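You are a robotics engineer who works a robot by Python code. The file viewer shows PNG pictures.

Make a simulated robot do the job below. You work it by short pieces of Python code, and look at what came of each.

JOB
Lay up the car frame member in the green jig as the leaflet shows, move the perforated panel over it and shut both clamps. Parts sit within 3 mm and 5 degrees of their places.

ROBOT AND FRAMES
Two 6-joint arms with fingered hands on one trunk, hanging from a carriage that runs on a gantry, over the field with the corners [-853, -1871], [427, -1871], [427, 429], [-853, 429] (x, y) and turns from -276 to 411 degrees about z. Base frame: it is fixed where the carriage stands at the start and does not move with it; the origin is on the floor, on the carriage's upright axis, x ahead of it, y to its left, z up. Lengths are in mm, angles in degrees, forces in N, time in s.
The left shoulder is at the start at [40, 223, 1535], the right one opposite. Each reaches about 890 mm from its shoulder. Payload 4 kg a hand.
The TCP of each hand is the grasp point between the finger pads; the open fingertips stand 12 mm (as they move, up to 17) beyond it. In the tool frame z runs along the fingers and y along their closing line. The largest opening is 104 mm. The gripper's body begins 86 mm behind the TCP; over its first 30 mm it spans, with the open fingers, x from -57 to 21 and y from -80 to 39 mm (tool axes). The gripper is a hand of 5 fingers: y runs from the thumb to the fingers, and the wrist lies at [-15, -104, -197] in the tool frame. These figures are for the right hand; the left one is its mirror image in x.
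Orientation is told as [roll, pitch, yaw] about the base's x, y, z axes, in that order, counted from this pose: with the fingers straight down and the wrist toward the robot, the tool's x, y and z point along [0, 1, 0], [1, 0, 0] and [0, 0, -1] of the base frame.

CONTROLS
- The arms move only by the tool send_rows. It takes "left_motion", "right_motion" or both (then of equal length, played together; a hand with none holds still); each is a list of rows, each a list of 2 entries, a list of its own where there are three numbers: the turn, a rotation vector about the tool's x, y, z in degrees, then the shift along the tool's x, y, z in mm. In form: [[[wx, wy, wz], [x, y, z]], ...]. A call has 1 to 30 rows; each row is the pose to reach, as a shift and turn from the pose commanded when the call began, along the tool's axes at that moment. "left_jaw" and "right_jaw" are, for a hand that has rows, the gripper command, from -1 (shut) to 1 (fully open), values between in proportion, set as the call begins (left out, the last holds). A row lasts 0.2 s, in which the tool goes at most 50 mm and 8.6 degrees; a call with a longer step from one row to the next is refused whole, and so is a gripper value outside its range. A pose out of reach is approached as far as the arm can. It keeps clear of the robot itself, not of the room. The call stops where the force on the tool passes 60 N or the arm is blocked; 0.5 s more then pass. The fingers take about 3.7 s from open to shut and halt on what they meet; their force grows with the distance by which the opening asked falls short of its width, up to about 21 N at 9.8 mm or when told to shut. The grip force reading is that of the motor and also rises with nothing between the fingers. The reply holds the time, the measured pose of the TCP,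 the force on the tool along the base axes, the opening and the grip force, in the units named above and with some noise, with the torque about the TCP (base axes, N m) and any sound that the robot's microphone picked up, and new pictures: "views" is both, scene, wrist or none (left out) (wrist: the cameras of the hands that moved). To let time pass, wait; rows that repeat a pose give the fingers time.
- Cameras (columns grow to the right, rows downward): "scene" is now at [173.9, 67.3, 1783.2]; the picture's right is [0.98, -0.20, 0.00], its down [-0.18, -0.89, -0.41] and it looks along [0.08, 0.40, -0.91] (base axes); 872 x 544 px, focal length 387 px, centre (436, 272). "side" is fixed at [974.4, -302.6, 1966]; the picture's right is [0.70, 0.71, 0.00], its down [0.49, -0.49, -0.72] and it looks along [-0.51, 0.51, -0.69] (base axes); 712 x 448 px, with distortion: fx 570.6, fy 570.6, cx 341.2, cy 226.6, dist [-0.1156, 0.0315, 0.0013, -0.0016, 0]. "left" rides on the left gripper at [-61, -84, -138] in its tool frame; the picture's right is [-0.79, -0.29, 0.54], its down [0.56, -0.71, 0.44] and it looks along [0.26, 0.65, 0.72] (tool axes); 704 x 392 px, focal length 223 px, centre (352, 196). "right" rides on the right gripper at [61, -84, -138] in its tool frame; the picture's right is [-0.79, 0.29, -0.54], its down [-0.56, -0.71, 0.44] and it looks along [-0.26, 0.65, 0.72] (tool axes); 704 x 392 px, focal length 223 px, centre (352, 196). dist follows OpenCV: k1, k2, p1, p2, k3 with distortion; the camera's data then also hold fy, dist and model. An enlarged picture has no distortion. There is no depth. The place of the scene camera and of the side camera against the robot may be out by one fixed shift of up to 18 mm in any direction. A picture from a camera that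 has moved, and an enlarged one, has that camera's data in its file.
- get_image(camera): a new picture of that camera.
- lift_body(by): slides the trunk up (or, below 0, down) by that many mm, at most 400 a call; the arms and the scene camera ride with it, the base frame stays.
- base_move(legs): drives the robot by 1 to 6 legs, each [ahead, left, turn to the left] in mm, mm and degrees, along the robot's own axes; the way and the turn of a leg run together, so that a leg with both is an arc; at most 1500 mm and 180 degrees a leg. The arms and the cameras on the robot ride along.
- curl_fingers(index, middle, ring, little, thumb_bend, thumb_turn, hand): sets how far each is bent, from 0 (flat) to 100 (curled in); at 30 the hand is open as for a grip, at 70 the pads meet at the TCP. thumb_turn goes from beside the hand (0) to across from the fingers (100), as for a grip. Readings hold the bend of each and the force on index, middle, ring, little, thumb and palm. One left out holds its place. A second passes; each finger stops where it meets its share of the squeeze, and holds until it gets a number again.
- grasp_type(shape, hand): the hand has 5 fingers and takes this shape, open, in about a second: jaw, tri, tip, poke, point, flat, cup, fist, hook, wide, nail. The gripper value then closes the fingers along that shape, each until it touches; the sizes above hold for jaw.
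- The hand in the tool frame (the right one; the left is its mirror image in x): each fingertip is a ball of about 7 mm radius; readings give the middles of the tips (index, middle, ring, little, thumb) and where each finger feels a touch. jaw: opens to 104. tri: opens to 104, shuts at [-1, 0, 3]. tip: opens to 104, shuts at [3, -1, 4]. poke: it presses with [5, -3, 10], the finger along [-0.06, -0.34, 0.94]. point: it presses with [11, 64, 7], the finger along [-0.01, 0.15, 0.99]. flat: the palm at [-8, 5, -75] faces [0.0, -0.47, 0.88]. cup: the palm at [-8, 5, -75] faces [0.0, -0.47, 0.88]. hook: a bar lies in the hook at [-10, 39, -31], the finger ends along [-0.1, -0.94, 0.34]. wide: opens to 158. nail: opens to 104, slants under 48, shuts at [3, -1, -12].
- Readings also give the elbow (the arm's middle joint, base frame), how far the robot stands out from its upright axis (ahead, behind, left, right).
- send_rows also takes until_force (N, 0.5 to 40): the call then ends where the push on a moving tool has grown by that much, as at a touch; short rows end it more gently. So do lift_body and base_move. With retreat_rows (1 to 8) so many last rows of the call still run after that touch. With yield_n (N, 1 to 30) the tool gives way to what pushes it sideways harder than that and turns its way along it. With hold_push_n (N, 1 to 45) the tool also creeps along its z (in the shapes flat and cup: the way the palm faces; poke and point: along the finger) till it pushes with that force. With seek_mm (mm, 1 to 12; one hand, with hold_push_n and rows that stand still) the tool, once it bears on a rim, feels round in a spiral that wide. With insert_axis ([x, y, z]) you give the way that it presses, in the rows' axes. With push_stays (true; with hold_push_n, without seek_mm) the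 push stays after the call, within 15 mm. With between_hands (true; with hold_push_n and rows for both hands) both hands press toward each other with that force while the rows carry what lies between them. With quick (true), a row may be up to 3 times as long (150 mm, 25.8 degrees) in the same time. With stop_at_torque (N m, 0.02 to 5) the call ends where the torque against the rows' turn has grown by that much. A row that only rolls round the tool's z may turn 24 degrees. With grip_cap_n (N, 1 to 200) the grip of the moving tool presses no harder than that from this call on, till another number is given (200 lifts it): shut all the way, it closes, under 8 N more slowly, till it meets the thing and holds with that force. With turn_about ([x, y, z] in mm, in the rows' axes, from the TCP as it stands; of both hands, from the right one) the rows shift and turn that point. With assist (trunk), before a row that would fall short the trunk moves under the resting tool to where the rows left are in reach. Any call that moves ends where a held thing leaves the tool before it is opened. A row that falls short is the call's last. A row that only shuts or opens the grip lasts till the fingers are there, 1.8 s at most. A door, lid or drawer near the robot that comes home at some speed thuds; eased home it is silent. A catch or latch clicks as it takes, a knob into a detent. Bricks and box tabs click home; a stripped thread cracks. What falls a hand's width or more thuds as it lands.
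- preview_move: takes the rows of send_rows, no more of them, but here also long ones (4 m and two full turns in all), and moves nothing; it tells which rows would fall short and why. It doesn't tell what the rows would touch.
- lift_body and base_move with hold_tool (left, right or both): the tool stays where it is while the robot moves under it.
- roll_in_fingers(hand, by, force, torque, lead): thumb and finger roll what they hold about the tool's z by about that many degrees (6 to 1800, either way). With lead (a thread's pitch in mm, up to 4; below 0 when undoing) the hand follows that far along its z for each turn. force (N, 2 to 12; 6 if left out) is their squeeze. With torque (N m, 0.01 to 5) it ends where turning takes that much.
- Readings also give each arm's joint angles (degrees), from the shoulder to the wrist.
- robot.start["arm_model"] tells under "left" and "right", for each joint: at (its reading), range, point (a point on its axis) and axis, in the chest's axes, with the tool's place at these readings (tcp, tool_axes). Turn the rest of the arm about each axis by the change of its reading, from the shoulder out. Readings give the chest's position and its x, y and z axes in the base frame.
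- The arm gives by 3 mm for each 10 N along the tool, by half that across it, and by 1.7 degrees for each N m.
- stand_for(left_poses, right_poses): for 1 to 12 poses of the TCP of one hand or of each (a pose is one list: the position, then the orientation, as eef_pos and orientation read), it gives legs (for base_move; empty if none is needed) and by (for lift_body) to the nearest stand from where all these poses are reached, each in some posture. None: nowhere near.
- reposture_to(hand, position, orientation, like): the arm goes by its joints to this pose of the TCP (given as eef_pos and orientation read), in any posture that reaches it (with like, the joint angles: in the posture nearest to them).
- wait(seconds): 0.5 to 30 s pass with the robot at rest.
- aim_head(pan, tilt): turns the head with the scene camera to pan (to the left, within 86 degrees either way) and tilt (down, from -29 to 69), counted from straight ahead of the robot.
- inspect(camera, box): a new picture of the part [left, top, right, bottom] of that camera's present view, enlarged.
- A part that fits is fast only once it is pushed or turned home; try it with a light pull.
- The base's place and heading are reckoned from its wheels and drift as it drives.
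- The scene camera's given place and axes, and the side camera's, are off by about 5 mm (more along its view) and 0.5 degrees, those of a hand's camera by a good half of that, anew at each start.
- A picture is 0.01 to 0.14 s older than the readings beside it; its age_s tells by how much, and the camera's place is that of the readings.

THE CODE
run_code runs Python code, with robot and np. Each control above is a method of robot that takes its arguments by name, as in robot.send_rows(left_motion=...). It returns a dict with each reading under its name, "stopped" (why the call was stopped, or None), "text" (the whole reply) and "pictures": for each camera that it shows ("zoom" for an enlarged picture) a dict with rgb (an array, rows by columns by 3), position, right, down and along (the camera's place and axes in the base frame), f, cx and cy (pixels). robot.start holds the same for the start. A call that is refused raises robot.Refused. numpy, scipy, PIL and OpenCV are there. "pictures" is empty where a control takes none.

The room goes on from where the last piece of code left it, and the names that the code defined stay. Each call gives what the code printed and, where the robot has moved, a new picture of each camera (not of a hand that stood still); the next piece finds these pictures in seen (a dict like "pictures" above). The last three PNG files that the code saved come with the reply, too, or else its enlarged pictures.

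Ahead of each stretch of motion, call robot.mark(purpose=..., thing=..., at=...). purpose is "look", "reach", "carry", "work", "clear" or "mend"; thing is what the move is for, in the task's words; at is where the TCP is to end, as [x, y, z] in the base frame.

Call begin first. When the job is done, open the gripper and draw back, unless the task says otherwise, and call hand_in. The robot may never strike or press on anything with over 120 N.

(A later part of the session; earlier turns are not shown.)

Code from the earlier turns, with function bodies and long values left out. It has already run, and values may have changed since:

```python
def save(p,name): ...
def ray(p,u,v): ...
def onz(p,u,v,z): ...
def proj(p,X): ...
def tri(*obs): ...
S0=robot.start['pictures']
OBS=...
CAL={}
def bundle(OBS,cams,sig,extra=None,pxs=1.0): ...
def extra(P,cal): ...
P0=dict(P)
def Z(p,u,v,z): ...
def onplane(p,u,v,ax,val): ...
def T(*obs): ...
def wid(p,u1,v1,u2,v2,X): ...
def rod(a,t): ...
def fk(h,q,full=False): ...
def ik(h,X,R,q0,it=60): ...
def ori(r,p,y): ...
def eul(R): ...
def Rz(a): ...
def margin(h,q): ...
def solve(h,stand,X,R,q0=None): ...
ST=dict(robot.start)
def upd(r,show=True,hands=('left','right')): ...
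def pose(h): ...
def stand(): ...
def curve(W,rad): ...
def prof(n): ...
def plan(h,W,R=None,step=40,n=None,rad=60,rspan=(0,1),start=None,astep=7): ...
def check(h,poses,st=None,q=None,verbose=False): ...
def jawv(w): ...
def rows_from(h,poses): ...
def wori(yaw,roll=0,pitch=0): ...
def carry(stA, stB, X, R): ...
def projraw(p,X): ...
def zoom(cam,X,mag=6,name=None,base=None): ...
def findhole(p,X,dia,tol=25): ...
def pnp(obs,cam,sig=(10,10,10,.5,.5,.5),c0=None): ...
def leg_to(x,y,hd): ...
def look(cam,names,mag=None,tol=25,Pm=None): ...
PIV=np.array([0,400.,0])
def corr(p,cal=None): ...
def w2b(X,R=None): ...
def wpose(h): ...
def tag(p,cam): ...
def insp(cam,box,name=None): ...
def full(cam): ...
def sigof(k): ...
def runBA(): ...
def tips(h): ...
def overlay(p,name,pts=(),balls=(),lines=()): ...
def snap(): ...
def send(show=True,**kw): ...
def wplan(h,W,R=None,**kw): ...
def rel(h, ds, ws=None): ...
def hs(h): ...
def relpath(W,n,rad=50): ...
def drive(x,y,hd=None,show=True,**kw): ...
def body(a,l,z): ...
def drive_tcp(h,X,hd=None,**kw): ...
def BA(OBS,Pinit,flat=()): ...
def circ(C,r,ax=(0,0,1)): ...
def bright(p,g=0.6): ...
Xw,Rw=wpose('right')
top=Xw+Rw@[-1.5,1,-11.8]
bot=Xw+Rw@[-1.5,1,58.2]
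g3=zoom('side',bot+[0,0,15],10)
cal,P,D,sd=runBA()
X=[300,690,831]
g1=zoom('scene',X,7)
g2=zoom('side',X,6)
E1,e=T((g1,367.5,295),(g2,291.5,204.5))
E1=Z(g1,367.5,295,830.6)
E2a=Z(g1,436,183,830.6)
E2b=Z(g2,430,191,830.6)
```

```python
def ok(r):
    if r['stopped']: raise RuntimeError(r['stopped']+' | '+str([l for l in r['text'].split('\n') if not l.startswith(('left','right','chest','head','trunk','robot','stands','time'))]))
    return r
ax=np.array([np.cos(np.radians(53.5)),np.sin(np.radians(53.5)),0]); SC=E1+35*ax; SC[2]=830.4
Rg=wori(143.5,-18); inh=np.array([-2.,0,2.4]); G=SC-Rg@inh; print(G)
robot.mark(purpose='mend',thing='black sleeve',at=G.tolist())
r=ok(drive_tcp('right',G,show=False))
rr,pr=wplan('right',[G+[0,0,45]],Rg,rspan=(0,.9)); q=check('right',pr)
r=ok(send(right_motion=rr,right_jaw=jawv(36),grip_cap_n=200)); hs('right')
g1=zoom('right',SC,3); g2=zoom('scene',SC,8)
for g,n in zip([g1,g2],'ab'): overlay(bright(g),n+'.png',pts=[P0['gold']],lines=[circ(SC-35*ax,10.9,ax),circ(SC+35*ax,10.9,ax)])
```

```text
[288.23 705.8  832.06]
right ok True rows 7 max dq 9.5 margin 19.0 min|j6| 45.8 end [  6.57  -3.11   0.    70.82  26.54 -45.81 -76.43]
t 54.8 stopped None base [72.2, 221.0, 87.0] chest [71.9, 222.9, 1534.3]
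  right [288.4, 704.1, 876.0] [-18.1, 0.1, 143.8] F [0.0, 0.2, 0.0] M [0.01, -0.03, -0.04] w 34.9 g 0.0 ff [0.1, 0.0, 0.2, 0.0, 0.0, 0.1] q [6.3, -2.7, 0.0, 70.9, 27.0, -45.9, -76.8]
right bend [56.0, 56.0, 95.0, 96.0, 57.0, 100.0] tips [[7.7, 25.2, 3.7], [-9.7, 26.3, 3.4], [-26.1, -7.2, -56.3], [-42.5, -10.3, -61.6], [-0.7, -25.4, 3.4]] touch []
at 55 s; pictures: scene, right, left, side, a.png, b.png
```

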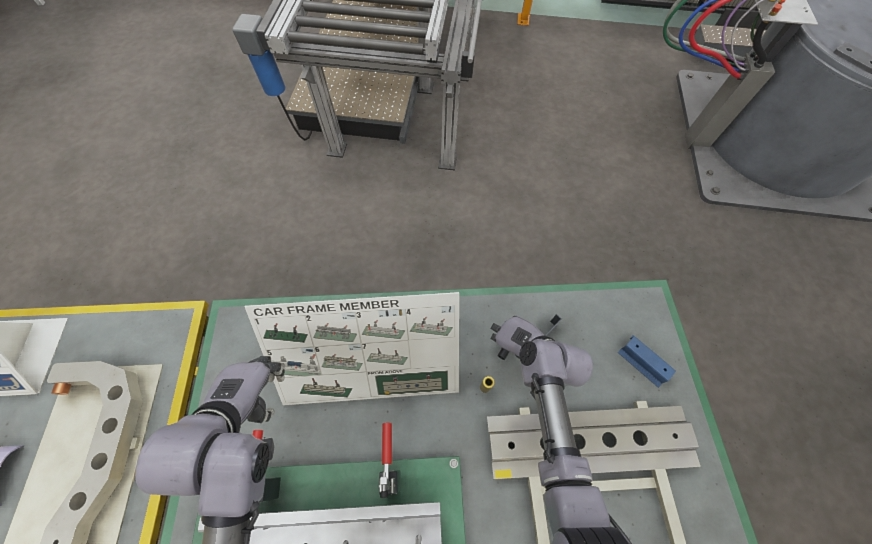

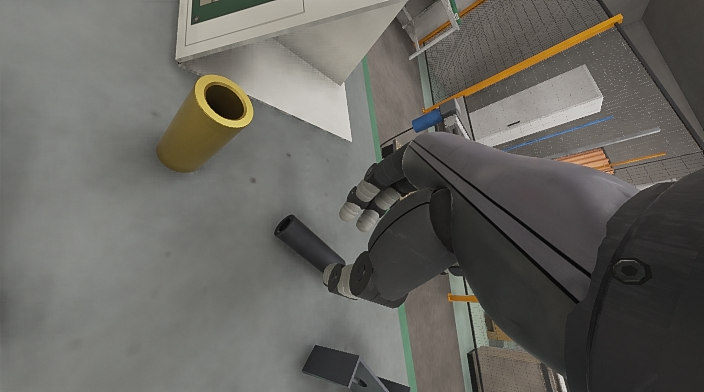

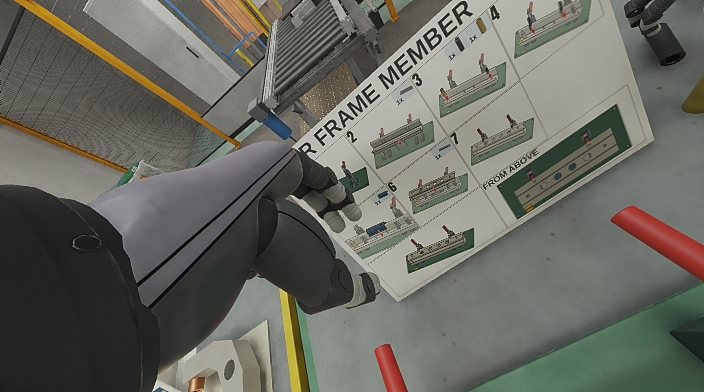

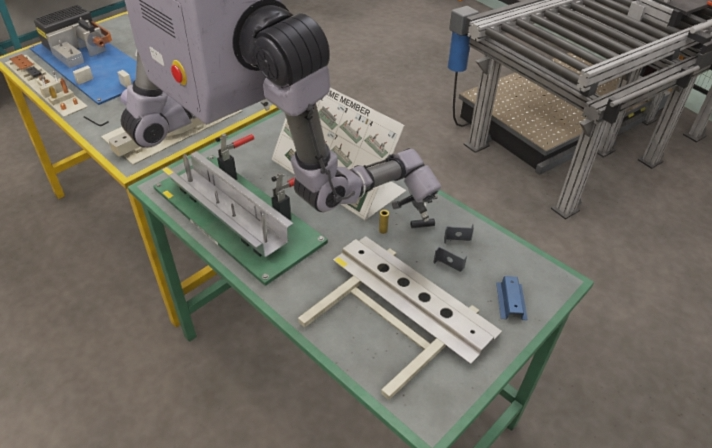

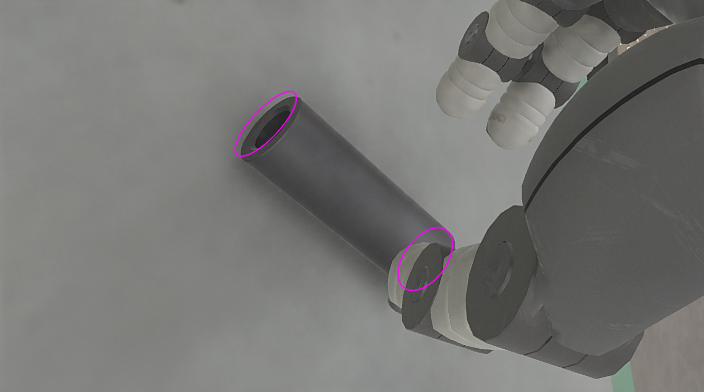

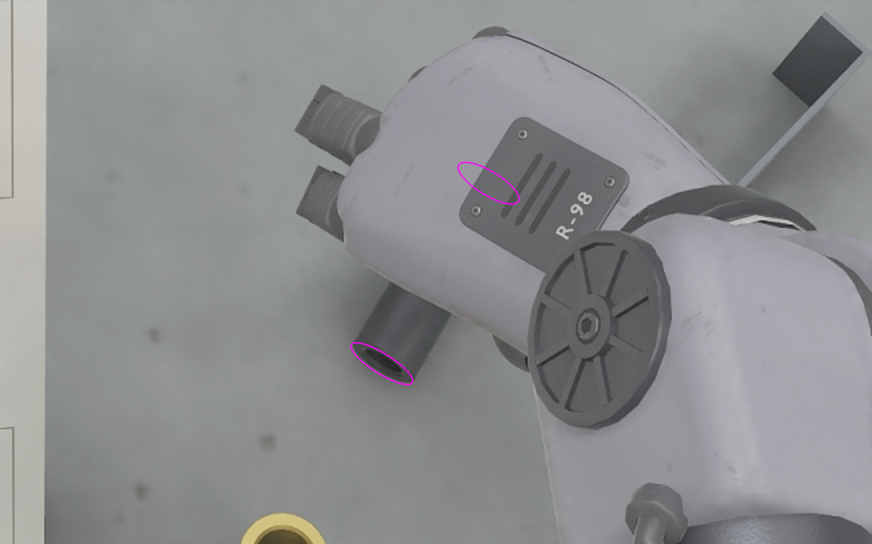

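```python
d=G-wpose('right')[0]-[0,0,.5]
ds=[[d[0]*min(1,u*2),d[1]*min(1,u*2),d[2]*u] for u in np.linspace(0,1,10)[1:]]
r=send(right_motion=rel('right',ds),until_force=3); hs('right')
STILL=[[0,0,0],[0,0,0]]
if abs(wpose('right')[0][2]-G[2])<3:
    r=send(right_motion=[STILL]*2,right_jaw=jawv(14)); hs('right')
g1=zoom('right',SC,3); g2=zoom('side',SC,8)
for g,n in zip([g1,g2],'ab'): overlay(bright(g),n+'.png',lines=[circ(SC-35*ax,10.9,ax),circ(SC+35*ax,10.9,ax)])
```

```text
t 57.4 stopped stopped in row 9 (right hand): the force on the tool changed by as much as was asked; the commanded pose now lies on the row's line, as far along as the tool got base [72.2, 221.0, 87.0] chest [72.0, 223.0, 1534.3]
  right [287.9, 705.8, 834.9] [-18.1, 0.0, 143.8] F [-0.1, 0.4, 0.0] M [-0.01, 0.02, 0.01] w 35.4 g 0.0 ff [0.8, 0.1, 0.0, 0.0, 0.0, 0.0] q [10.7, -2.2, 0.0, 57.6, 32.6, -38.1, -83.4]
right bend [57.0, 56.0, 95.0, 96.0, 57.0, 100.0] tips [[7.7, 25.2, 3.7], [-9.7, 26.3, 3.4], [-26.1, -7.2, -56.3], [-42.5, -10.3, -61.6], [-0.7, -25.4, 3.4]] touch ['right_touch: [[11.7, 25.2, 12.3], -, -, -, -]']
t 58.9 stopped None base [72.2, 221.0, 87.0] chest [71.9, 222.9, 1534.3]
  right [287.6, 705.5, 834.6] [-18.1, 0.0, 143.8] F [0.5, -0.4, -0.5] M [0.02, 0.0, -0.02] w 19.3 g 9.2 ff [4.3, 3.0, 0.0, 0.1, 7.4, 0.0] q [10.7, -2.3, 0.0, 57.6, 32.5, -38.1, -83.4]
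right bend [64.0, 65.0, 99.0, 100.0, 63.0, 100.0] tips [[7.0, 16.0, 4.3], [-9.8, 15.2, 3.2], [-25.8, -7.2, -61.3], [-42.4, -9.6, -66.8], [0.6, -16.4, 3.1]] touch ['right_mean force: [-0.13, 0.0, 0.45]', 'right_touch: [[7.1, 11.2, 2.2], [-8.9, 10.0, 4.9], -, -, [0.2, -11.0, 3.9]]']
at 59 s; pictures: scene, right, side, a.png, b.png
```

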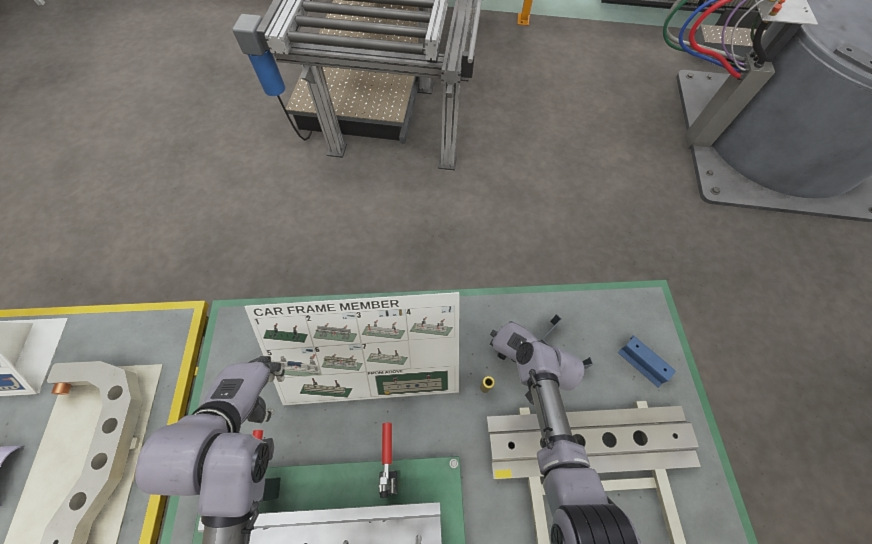

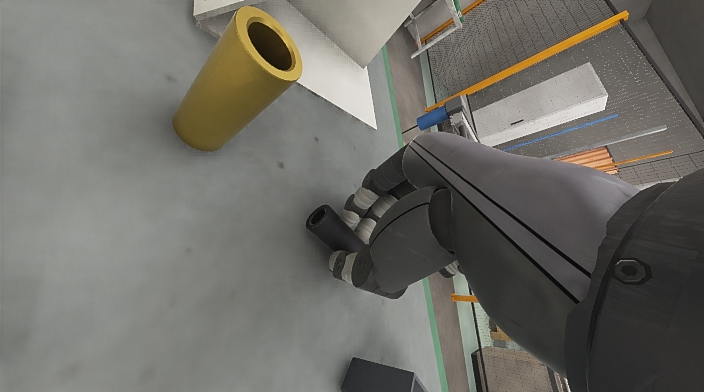

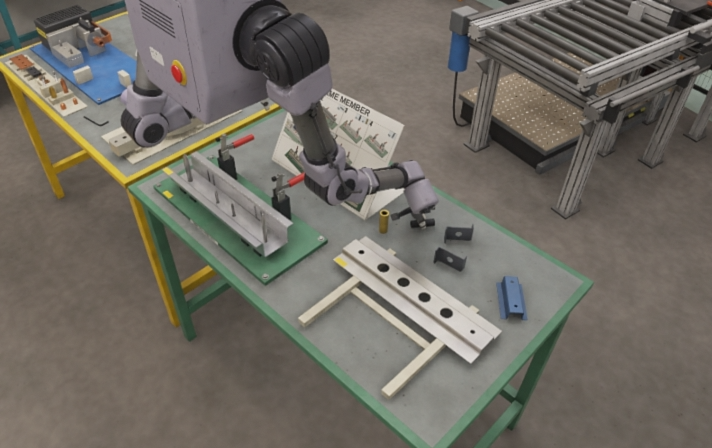

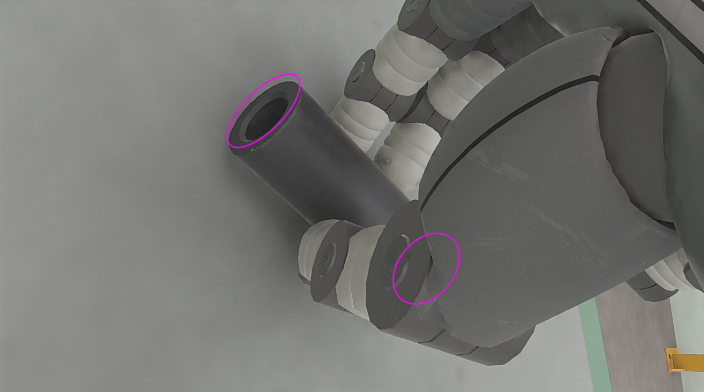

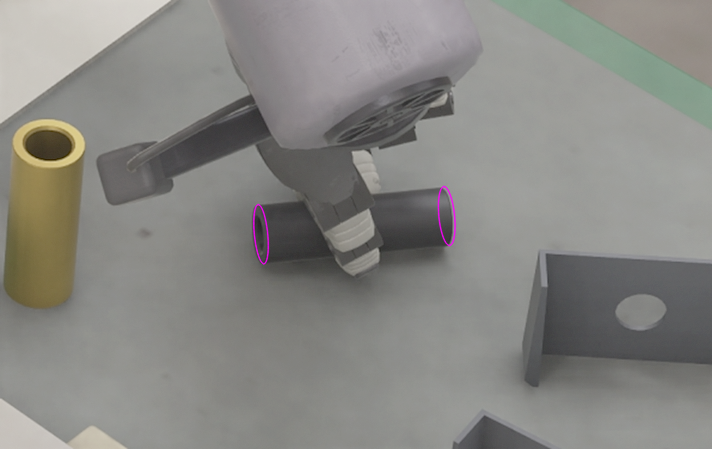

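```python
Xw,Rw=wpose('right'); inC=Rw.T@(SC+ax*0.7-Xw); inA=Rw.T@ax; print(inC,inA)
def sleeve_lines(r=10.9):
    Xw,Rw=wpose('right'); C=Xw+Rw@inC; a=Rw@inA; return C,a,[circ(C-35*a,r,a),circ(C+35*a,r,a)]
r=ok(send(right_motion=rel('right',[[0,0,2],[0,0,6]]))); hs('right')
C,a,L=sleeve_lines(); overlay(bright(zoom('right',C,4)),'a.png',lines=L)
r=ok(upd(robot.wait(seconds=1.5),hands=['right'])); snap(); hs('right')
C,a,L=sleeve_lines(); overlay(bright(zoom('right',C,4)),'b.png',lines=L); overlay(bright(zoom('side',C,10)),'c.png',lines=L)
```

```text
[-2.29 -0.47  5.17] [-0.95 -0.01  0.31]
t 59.8 stopped None base [72.2, 221.0, 87.0] chest [71.9, 222.9, 1534.3]
  right [287.3, 705.4, 840.1] [-17.9, 0.1, 143.7] F [-0.2, -0.3, -1.7] M [0.02, -0.04, -0.03] w 18.2 g 9.8 ff [3.7, 2.2, 0.0, 0.1, 5.4, 0.0] q [10.1, -2.4, 0.0, 59.5, 31.5, -39.2, -82.2]
right bend [63.0, 64.0, 100.0, 100.0, 63.0, 100.0] tips [[7.0, 16.0, 4.3], [-9.8, 15.2, 3.2], [-27.2, -4.0, -66.1], [-42.8, -7.8, -71.1], [0.6, -16.4, 3.1]] touch ['right_touch: [[6.4, 11.4, 2.6], [-8.8, 10.0, 5.2], -, -, [-0.5, -11.1, 3.9]]']
t 61.2 stopped None base [72.2, 221.0, 87.0] chest [71.9, 222.9, 1534.3]
  right [287.5, 705.7, 840.2] [-18.0, 0.1, 143.8] F [0.4, 0.1, -1.7] M [0.0, -0.01, 0.0] w 16.8 g 6.7 ff [3.7, 1.7, 0.0, 0.0, 5.2, 0.0] q [10.1, -2.3, 0.0, 59.5, 31.5, -39.2, -82.3]
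right bend [64.0, 64.0, 100.0, 100.0, 64.0, 100.0] tips [[6.9, 14.7, 3.9], [-10.5, 14.8, 4.0], [-27.2, -4.0, -66.1], [-43.1, -6.8, -71.1], [0.0, -16.7, 2.5]] touch ['right_mean force: [-0.16, 0.02, -1.13]', 'right_touch: [[6.1, 10.1, 2.2], [-8.9, 10.5, 4.7], -, -, [0.5, -10.8, 4.2]]']
at 61 s; pictures: scene, right, side, a.png, b.png, c.png
```

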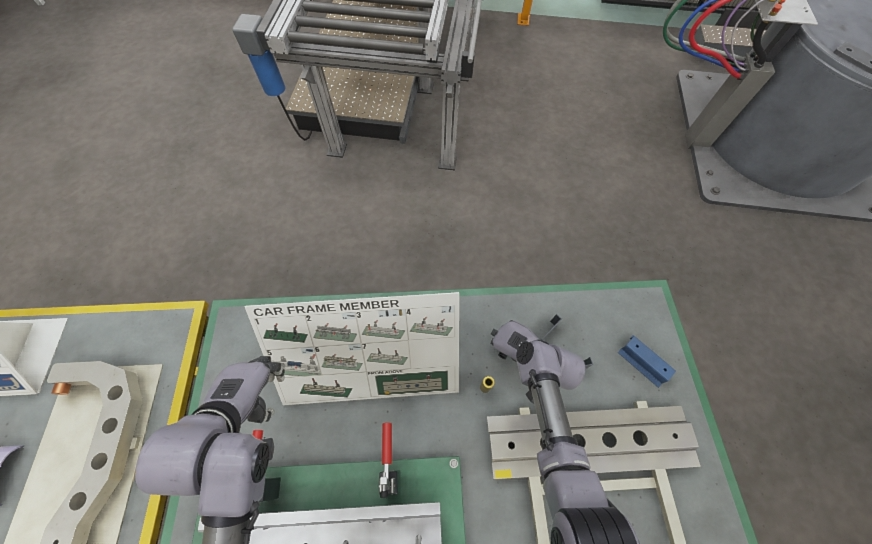

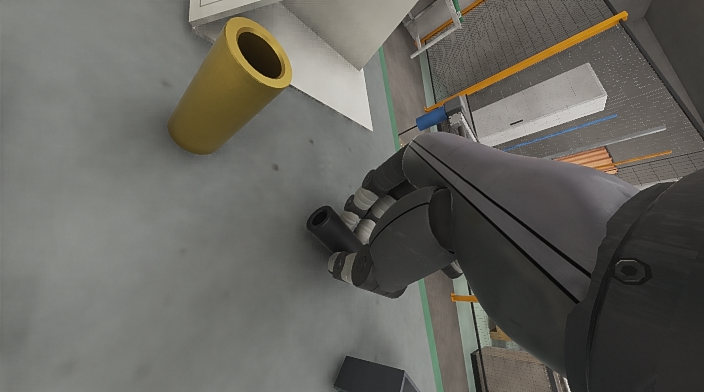

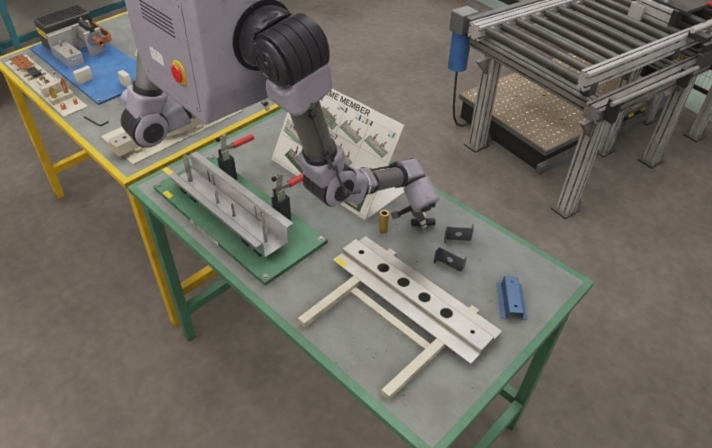

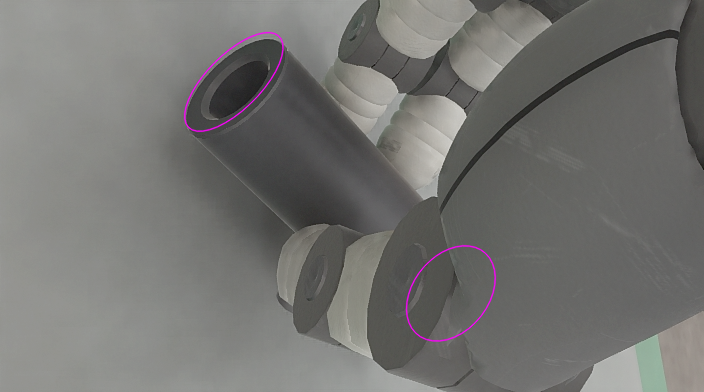

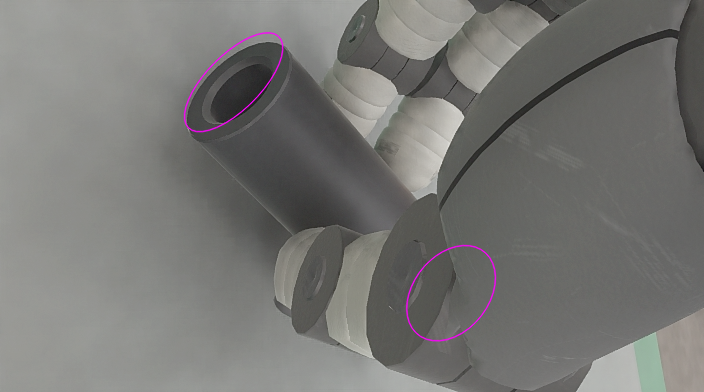

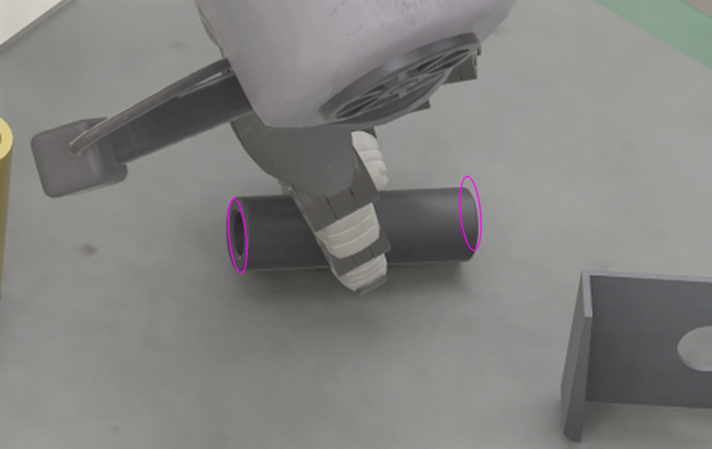

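```python
C,a,L=sleeve_lines(); ga=zoom('side',C,10); gb=zoom('right',C,4); gl=zoom('left',C,6)
r=ok(upd(robot.wait(seconds=1.5),hands=['right'])); snap(); hs('right')
C,a,L=sleeve_lines(); ga2=zoom('side',C,10); gb2=zoom('right',C,4); gl2=zoom('left',C,6)
overlay(bright(gb2),'a.png',lines=L); overlay(bright(ga2),'b.png',lines=L); overlay(bright(gl2),'c.png',lines=L)
```

```text
t 62.8 stopped None base [72.2, 221.0, 87.0] chest [71.9, 222.9, 1534.3]
  right [287.4, 705.7, 840.2] [-18.0, 0.1, 143.8] F [-0.6, -0.2, -1.9] M [0.01, -0.01, 0.0] w 16.7 g 5.7 ff [2.9, 1.2, 0.0, 0.0, 3.9, 0.1] q [10.1, -2.3, 0.0, 59.5, 31.5, -39.2, -82.3]
right bend [63.0, 65.0, 100.0, 100.0, 63.0, 100.0] tips [[6.6, 15.8, 3.3], [-9.6, 14.8, 3.5], [-26.5, -4.5, -64.1], [-42.9, -7.0, -70.0], [0.0, -16.7, 2.5]] touch ['right_mean force: [0.13, -0.04, -1.48]', 'right_touch: [[5.3, 11.0, 3.1], [-8.5, 9.4, 5.0], -, -, [1.0, -10.5, 4.1]]']
at 63 s; pictures: scene, side, a.png, b.png, c.png
```

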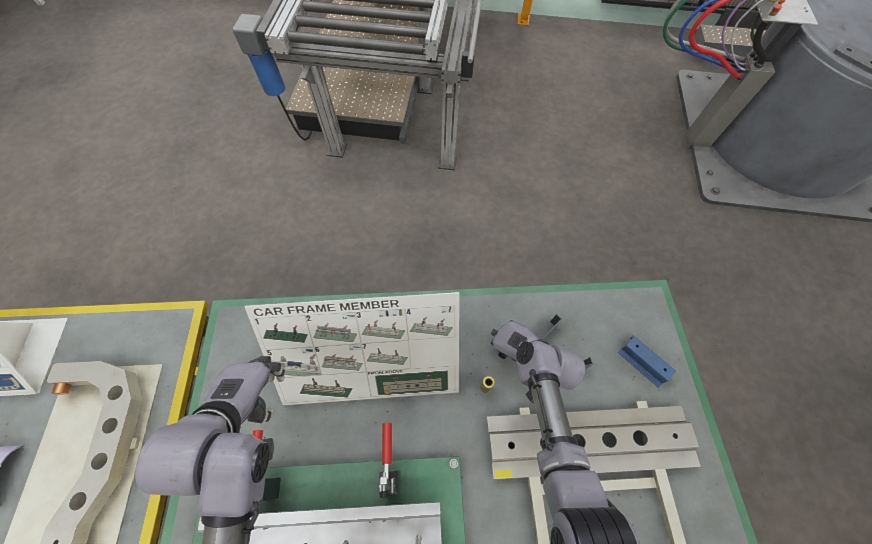

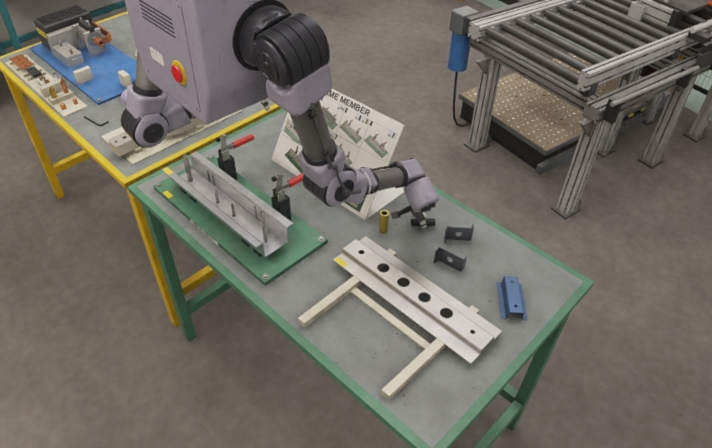

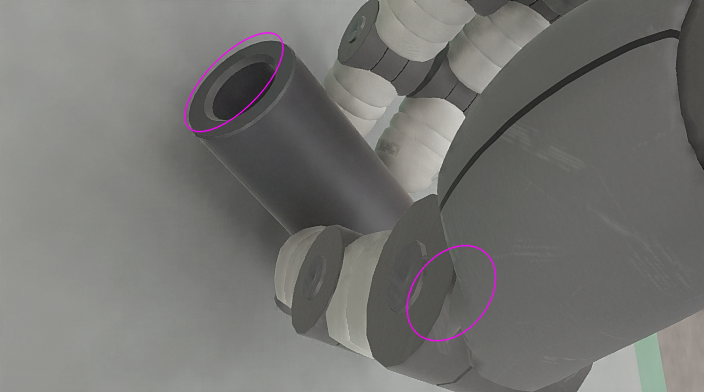

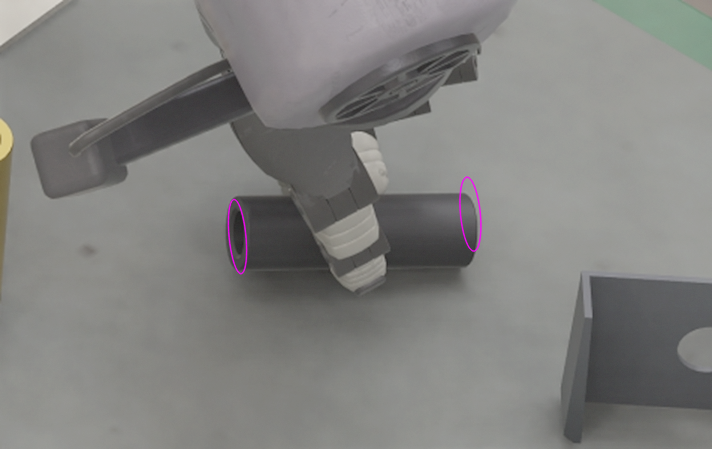

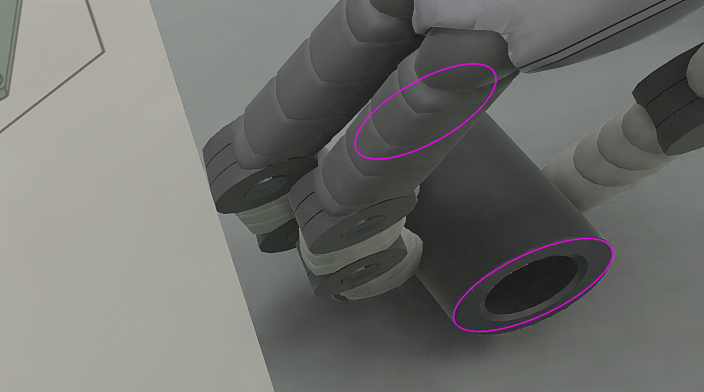

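```python
r=send(right_motion=rel('right',[[0,0,-3],[0,0,-5]]),show=False)
r=send(right_motion=[STILL],right_jaw=jawv(30)); hs('right')
g1=zoom('right',SC,4); g2=zoom('side',SC,10); g3=zoom('left',SC,6)
for g,n in zip([g1,g2,g3],'abc'): overlay(bright(g),n+'.png',lines=[circ(SC-35*ax,10.9,ax),circ(SC+35*ax,10.9,ax)])
```

```text
t 65.2 stopped None base [72.2, 221.0, 87.0] chest [71.9, 222.9, 1534.3]
  right [288.4, 706.4, 836.9] [-18.0, 0.1, 143.8] F [0.6, 0.2, 0.1] M [0.0, -0.02, 0.01] w 29.1 g 0.1 ff [0.0, 0.1, 0.0, 0.1, 0.1, 0.0] q [10.7, -2.3, 0.0, 57.7, 32.4, -38.2, -83.3]
right bend [58.0, 59.0, 95.0, 97.0, 59.0, 100.0] tips [[7.8, 21.7, 4.2], [-9.8, 22.6, 3.3], [-24.9, -8.4, -55.7], [-41.8, -10.2, -63.8], [-0.2, -23.1, 3.4]] touch ['right_mean force: [0.04, -0.05, 0.24]']
at 65 s; pictures: scene, right, side, a.png, b.png, c.png
```

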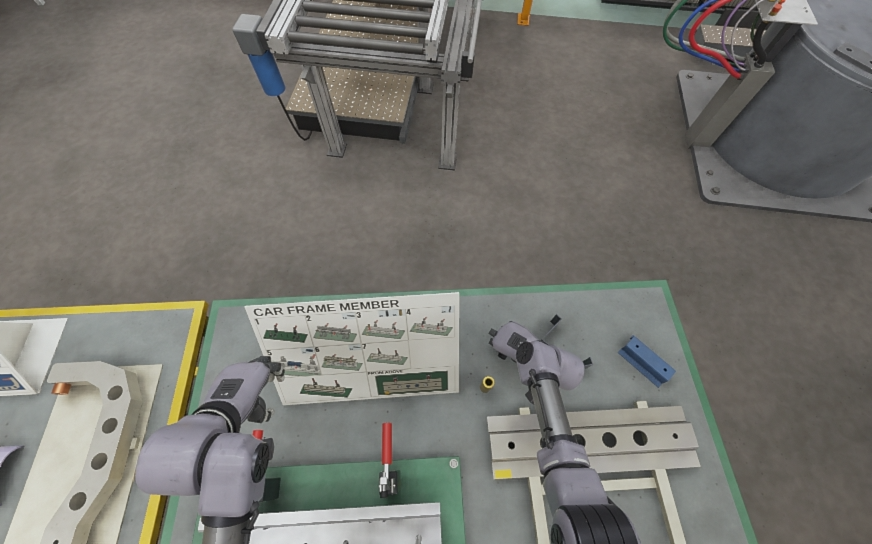

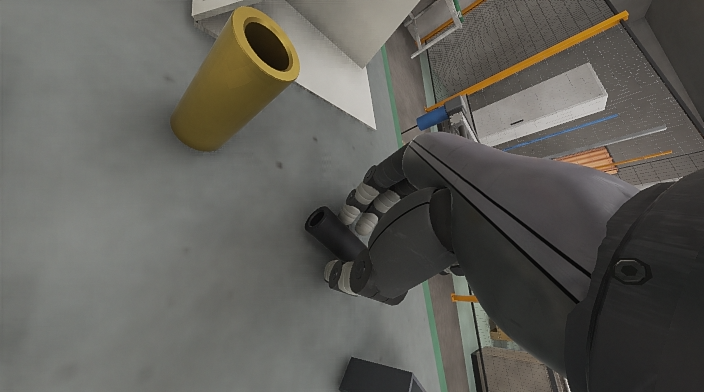

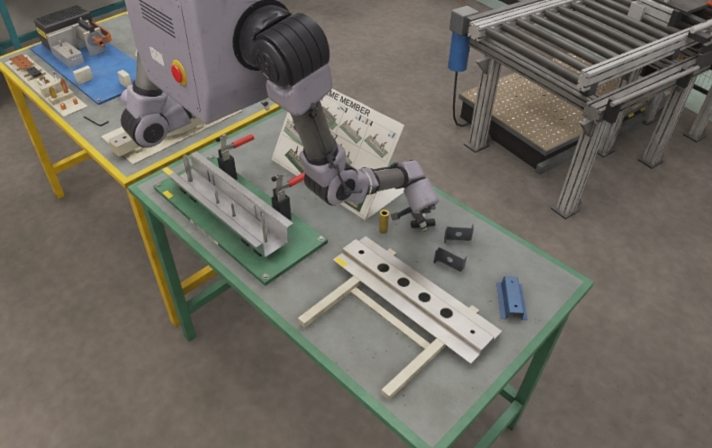

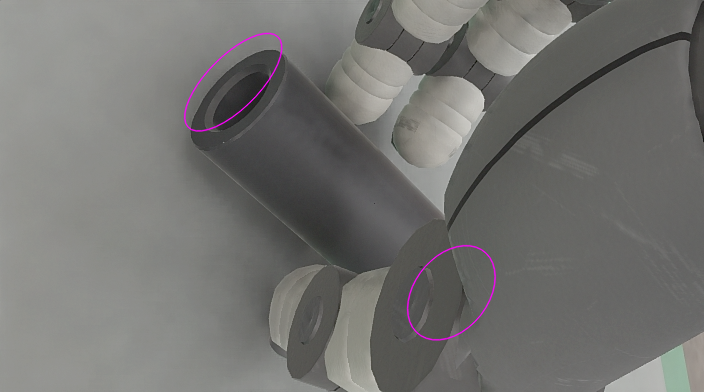

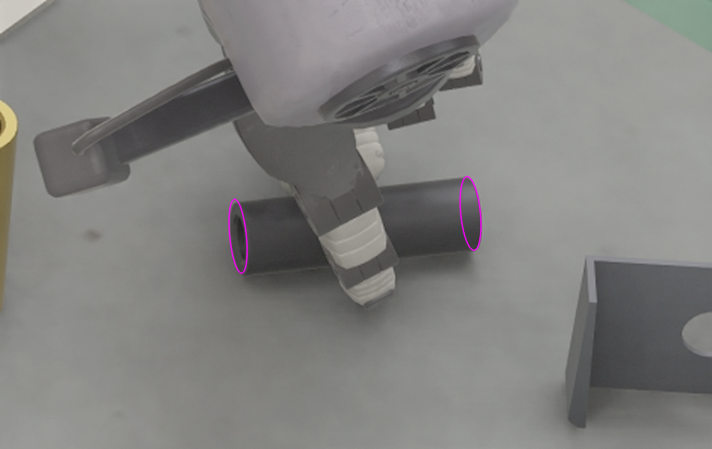

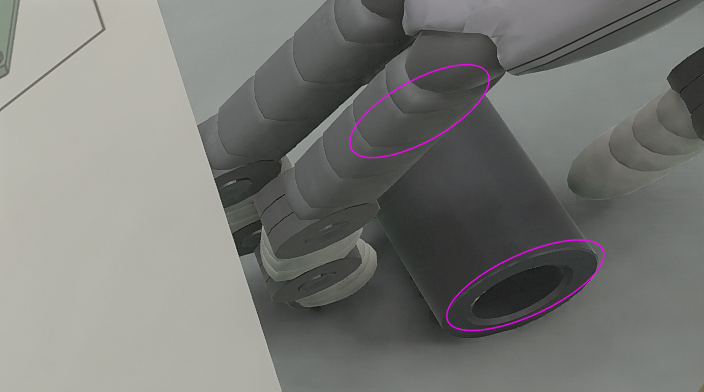

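```python
E1n,e=T((g1,236,96),(g3,521,292),(g2,239,237)); print(E1n,e,SC-35*ax)
SC2=SC+ax*0.8+np.array([.8,-.6,0])*0.6
Rg=wori(143.7,0); G=SC2-Rg@np.array([-6.,-0.3,3.2]); print(G)
Rp=wori(90,90)
for ah,la in [(330,-50),(300,-60),(270,-80)]:
    q=check('right',wplan('right',[G],Rg,n=4)[1])
    rr,pr=wplan('right',[G+[0,0,150],body(ah,la,1020)],Rp,rspan=(.2,1),start=w2b(G,Rg),rad=80,astep=8); q=check('right',pr,q=q)
    check('right',[w2b(body(ah,la,z),Rp) for z in range(1020,929,-10)],q=q)
```

```text
[270.12 680.45 829.2 ] [1.7, 1.2, 1.1] [268.98 679.79 830.4 ]
[286.96 703.55 833.6 ]
right ok True rows 4 max dq 6.0 margin 21.3 min|j6| 41.2 end [ 22.9    1.45   0.    41.41  42.74 -50.64 -80.95]
right ok True rows 19 max dq 7.8 margin 24.2 min|j6| 52.3 end [-15.64   6.3    0.    85.5  109.26 -58.79 -23.69]
right ok True rows 10 max dq 6.7 margin 28.5 min|j6| 58.8 end [  0.24   5.46   0.    46.   118.25 -69.57 -47.28]
right ok True rows 4 max dq 6.0 margin 21.3 min|j6| 41.2 end [ 22.9    1.45   0.    41.41  42.74 -50.64 -80.95]
right ok True rows 19 max dq 8.1 margin 24.2 min|j6| 52.4 end [-19.91   8.19   0.    88.14 112.18 -58.95 -25.63]
right ok True rows 10 max dq 5.8 margin 29.7 min|j6| 59.0 end [ -4.96   6.67   0.    51.37 119.38 -69.81 -46.89]
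right ok True rows 4 max dq 6.0 margin 21.3 min|j6| 41.2 end [ 22.9    1.45   0.    41.41  42.74 -50.64 -80.95]
right ok True rows 19 max dq 8.3 margin 24.2 min|j6| 52.5 end [-23.91  11.7    0.    89.63 117.18 -59.4  -28.51]
right ok True rows 10 max dq 5.4 margin 31.9 min|j6| 59.4 end [ -9.18   8.95   0.    54.4  121.73 -71.18 -47.45]
at 65 s; pictures: none, as the robot has not moved
```

```python
rr,pr=wplan('right',[G+[0,0,2.5]],Rg,n=4)
rr+=rows_from('right',[w2b(G,Rg)])
r=ok(send(right_motion=rr)); hs('right')
r=ok(send(right_motion=[STILL],right_jaw=jawv(12.5))); hs('right')
Xw,Rw=wpose('right'); inC=Rw.T@(SC2-Xw); inA=Rw.T@ax; print(inC,inA)
C,a,L=sleeve_lines(); overlay(bright(zoom('right',C,4)),'a.png',lines=L); overlay(bright(zoom('side',C,10)),'b.png',lines=L)
```

```text
t 66.5 stopped None base [72.2, 221.0, 87.0] chest [72.0, 222.9, 1534.3]
  right [286.5, 703.5, 833.9] [-0.1, -0.1, 143.7] F [0.4, 0.6, -0.4] M [0.01, 0.01, 0.0] w 29.2 g 0.0 ff [0.0, 0.0, 0.1, 0.1, 0.1, 0.0] q [22.4, 1.7, 0.0, 41.9, 43.1, -50.6, -81.1]
right bend [58.0, 59.0, 95.0, 96.0, 59.0, 100.0] tips [[7.8, 21.7, 4.2], [-9.8, 22.6, 3.3], [-24.9, -8.4, -55.7], [-42.3, -10.2, -62.4], [-0.2, -23.1, 3.4]] touch []
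t 67.8 stopped None base [72.2, 221.0, 87.0] chest [71.9, 222.9, 1534.3]
  right [286.2, 703.2, 833.4] [-0.1, -0.1, 143.6] F [0.3, 0.2, 0.4] M [0.01, 0.03, 0.02] w 18.7 g 15.6 ff [7.5, 6.1, 0.0, 0.0, 13.2, 0.0] q [22.4, 1.6, 0.0, 41.7, 43.1, -50.5, -81.1]
right bend [65.0, 64.0, 99.0, 99.0, 63.0, 100.0] tips [[7.7, 15.1, 3.8], [-9.7, 15.0, 2.8], [-25.8, -6.7, -60.9], [-42.2, -9.7, -66.4], [-0.2, -14.9, 2.0]] touch ['right_mean force: [-0.04, 0.09, 0.24]', 'right_touch: [[6.7, 10.5, 1.5], [-10.2, 11.0, 0.6], -, -, [-1.0, -11.0, 1.7]]']
[-6.56 -0.83  3.01] [-1. -0.  0.]
at 68 s; pictures: scene, right, side, a.png, b.png
```

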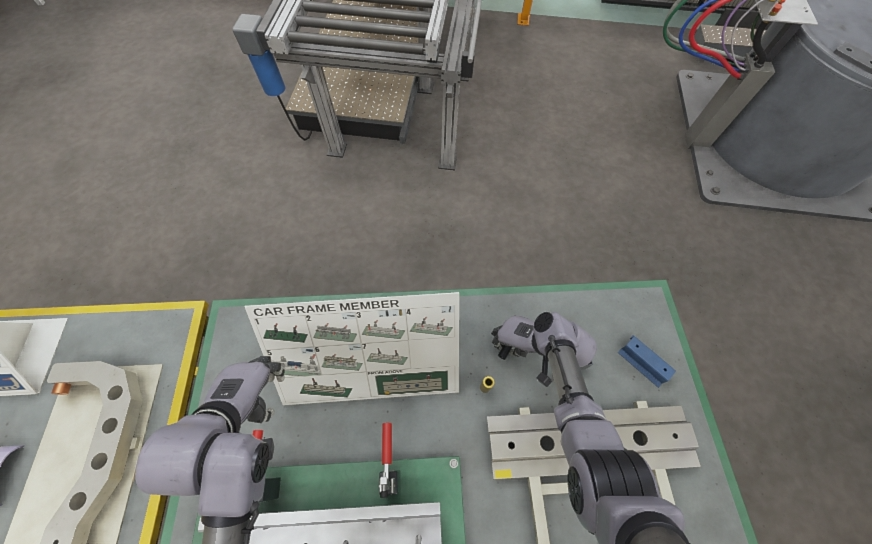

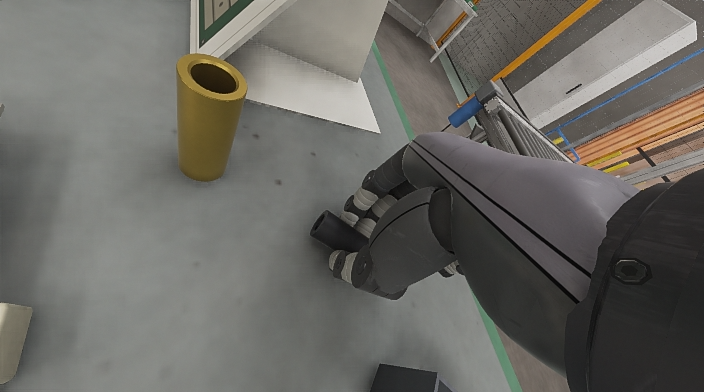

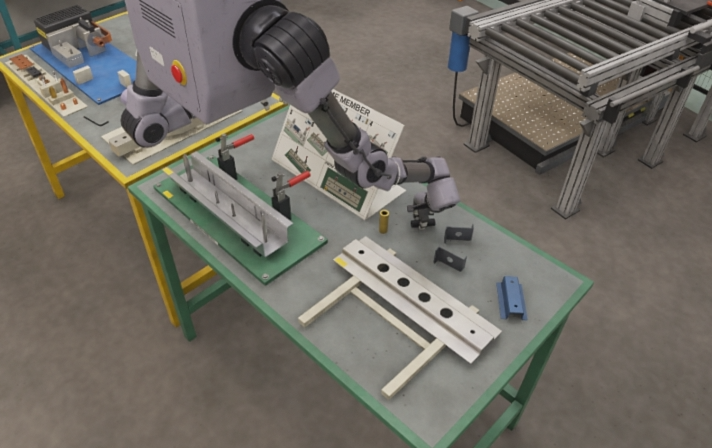

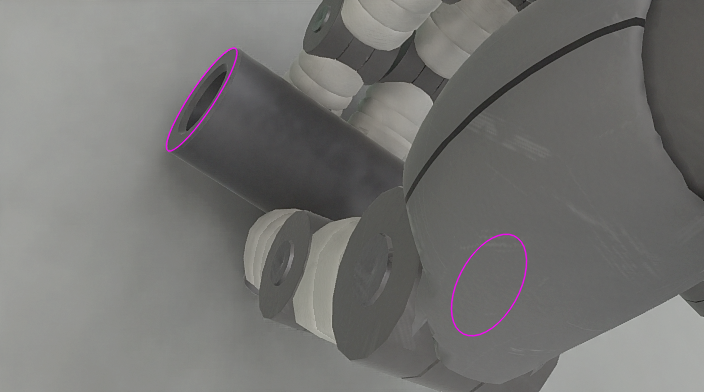

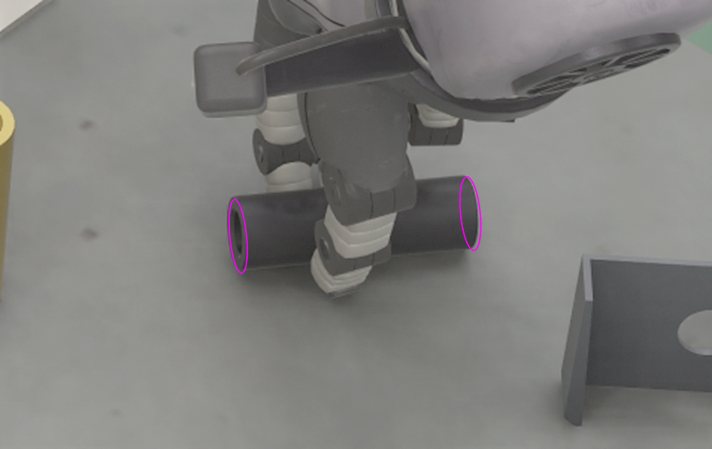

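```python
robot.mark(purpose='carry',thing='black sleeve',at=[float(P0['pinR'][0]),float(P0['pinR'][1]),932])
inC=np.array([-6.5,0,2.5])
r=ok(send(right_motion=rel('right',[[0,0,4],[0,0,12],[0,0,20]]))); hs('right')
C,a,L=sleeve_lines(); overlay(bright(zoom('right',C,4)),'a.png',lines=L); overlay(bright(zoom('side',C,10)),'b.png',lines=L); overlay(bright(zoom('left',C,6)),'c.png',lines=L)
```

```text
t 68.9 stopped None base [72.2, 221.0, 87.0] chest [71.9, 222.8, 1534.3]
  right [286.2, 701.5, 851.1] [-0.2, -0.1, 143.6] F [0.1, 0.1, -1.4] M [0.01, 0.05, 0.03] w 18.7 g 14.5 ff [5.4, 5.1, 0.1, 0.0, 10.3, 0.0] q [18.5, 1.5, 0.0, 51.8, 39.9, -55.0, -75.8]
right bend [64.0, 64.0, 100.0, 100.0, 63.0, 100.0] tips [[7.0, 14.7, 2.8], [-9.7, 15.0, 2.8], [-27.6, -4.5, -66.2], [-43.1, -6.6, -70.6], [0.0, -15.3, 2.3]] touch ['right_touch: [[6.4, 11.3, 1.8], [-9.7, 11.1, 1.9], -, -, [0.8, -11.4, 1.1]]']
at 69 s; pictures: scene, right, side, a.png, b.png, c.png
```

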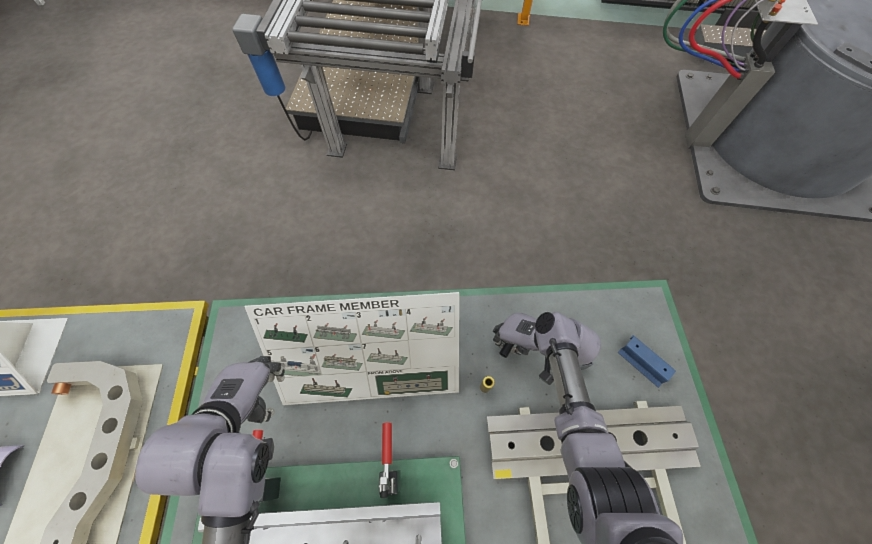

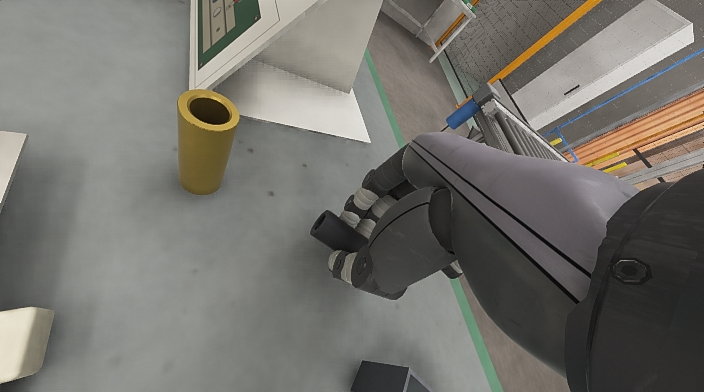

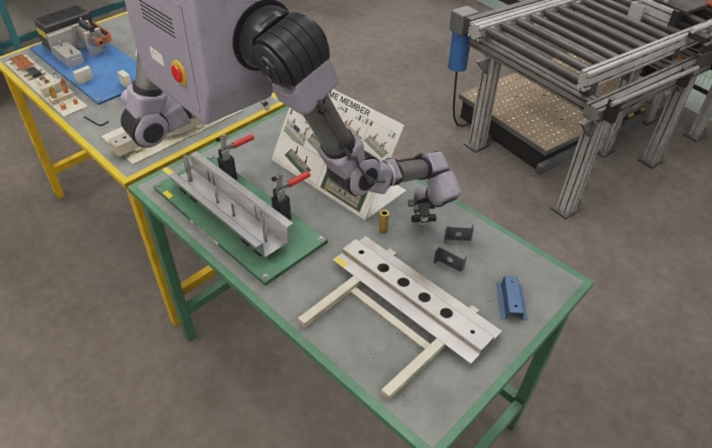

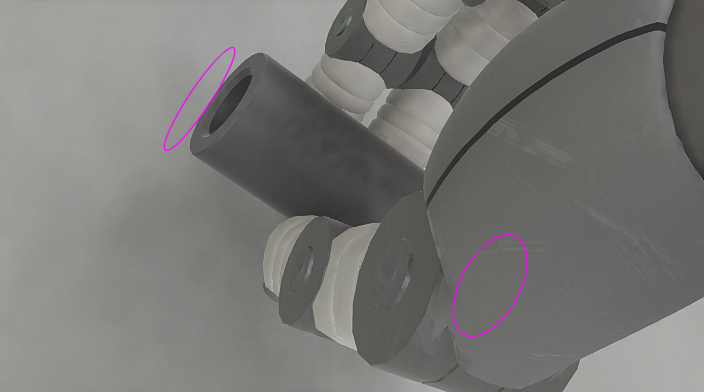

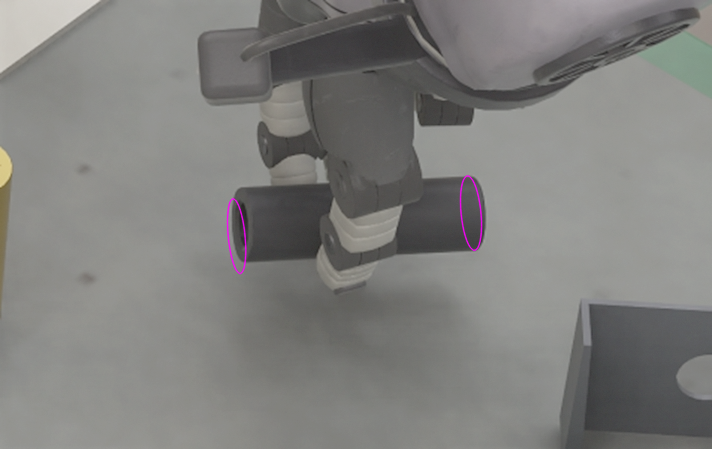

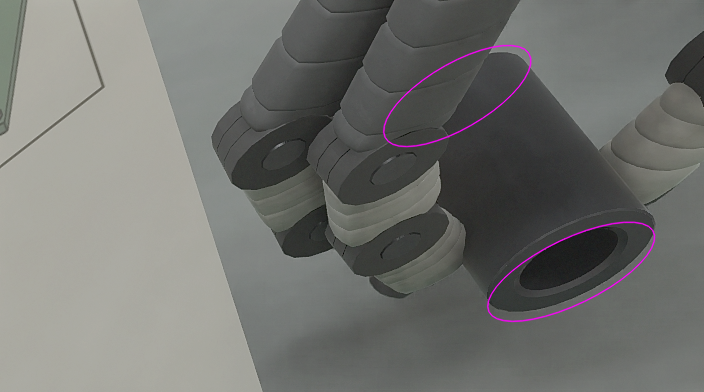

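```python
def tool_from_cam(p,h='right'):
    # tool pose (world) from the hand camera's reported place
    Rc=np.array([p['right'],p['down'],p['along']]).T; R=Rc@HE[h][1].T; X=np.array(p['position'])-R@HE[h][0]
    d=CAL[p['st']]; Rr=Rz(d[2]); return Rr@(X-PIV)+PIV+[d[0],d[1],0],Rr@R
HE={}
for h in ['left','right']:
    X=np.array(robot.start[h+'_eef_pos']); R=ori(*robot.start[h+'_orientation']); p=S0[h]
    HE[h]=(R.T@(np.array(p['position'])-X),R.T@np.array([p['right'],p['down'],p['along']]).T)
def refresh(h='right'):
    p=full(h); Rc=np.array([p['right'],p['down'],p['along']]).T; R=Rc@HE[h][1].T; X=np.array(p['position'])-R@HE[h][0]
    ST[h+'_eef_pos']=np.round(X,1).tolist(); ST[h+'_orientation']=np.round(eul(R),2).tolist(); return ST[h+'_eef_pos'],ST[h+'_orientation']
print(HE['right'][0],refresh())
Xw=wpose('right')[0]; Rp=wori(90,86)
rr,pr=wplan('right',[Xw+[0,0,130],body(330,-45,1020)],Rp,rspan=(.12,1),rad=80,astep=8.3); check('right',pr)
r=ok(send(right_motion=rr)); hs('right')
print(refresh())
C,a,L=sleeve_lines(); overlay(bright(zoom('right',C,4)),'a.png',lines=L); overlay(bright(zoom('scene',C,8)),'b.png',lines=L); overlay(bright(zoom('left',C,3)),'c.png',lines=L)
```

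```text
[  60.65  -83.09 -138.3 ] ([288.7, 702.9, 851.9], [-0.16, -0.09, 143.64])
right ok True rows 16 max dq 7.0 margin 24.4 min|j6| 56.5 end [-17.16   5.15   0.    90.03 102.82 -56.55 -20.86]
t 72.6 stopped None base [72.2, 221.0, 87.0] chest [71.9, 222.8, 1534.3]
  right [132.8, 549.4, 1021.0] [86.3, 0.2, 89.6] F [1.0, 0.3, -2.1] M [0.02, -0.02, 0.0] w 17.4 g 10.0 ff [4.8, 4.4, 0.0, 0.0, 8.9, 0.1] q [-17.6, 5.0, 0.0, 90.6, 102.9, -56.0, -20.5]
right bend [64.0, 64.0, 100.0, 100.0, 63.0, 100.0] tips [[6.9, 15.2, 3.8], [-9.4, 14.7, 3.8], [-27.6, -4.5, -66.2], [-43.1, -6.6, -70.6], [0.8, -16.4, 3.3]] touch ['right_touch: [[6.5, 9.6, 2.2], [-9.6, 11.4, 2.1], -, -, [-0.1, -11.1, 1.2]]']
([132.4, 547.2, 1023.6], [86.28, 0.32, 89.6])
at 73 s; pictures: scene, right, side, a.png, b.png, c.png
```

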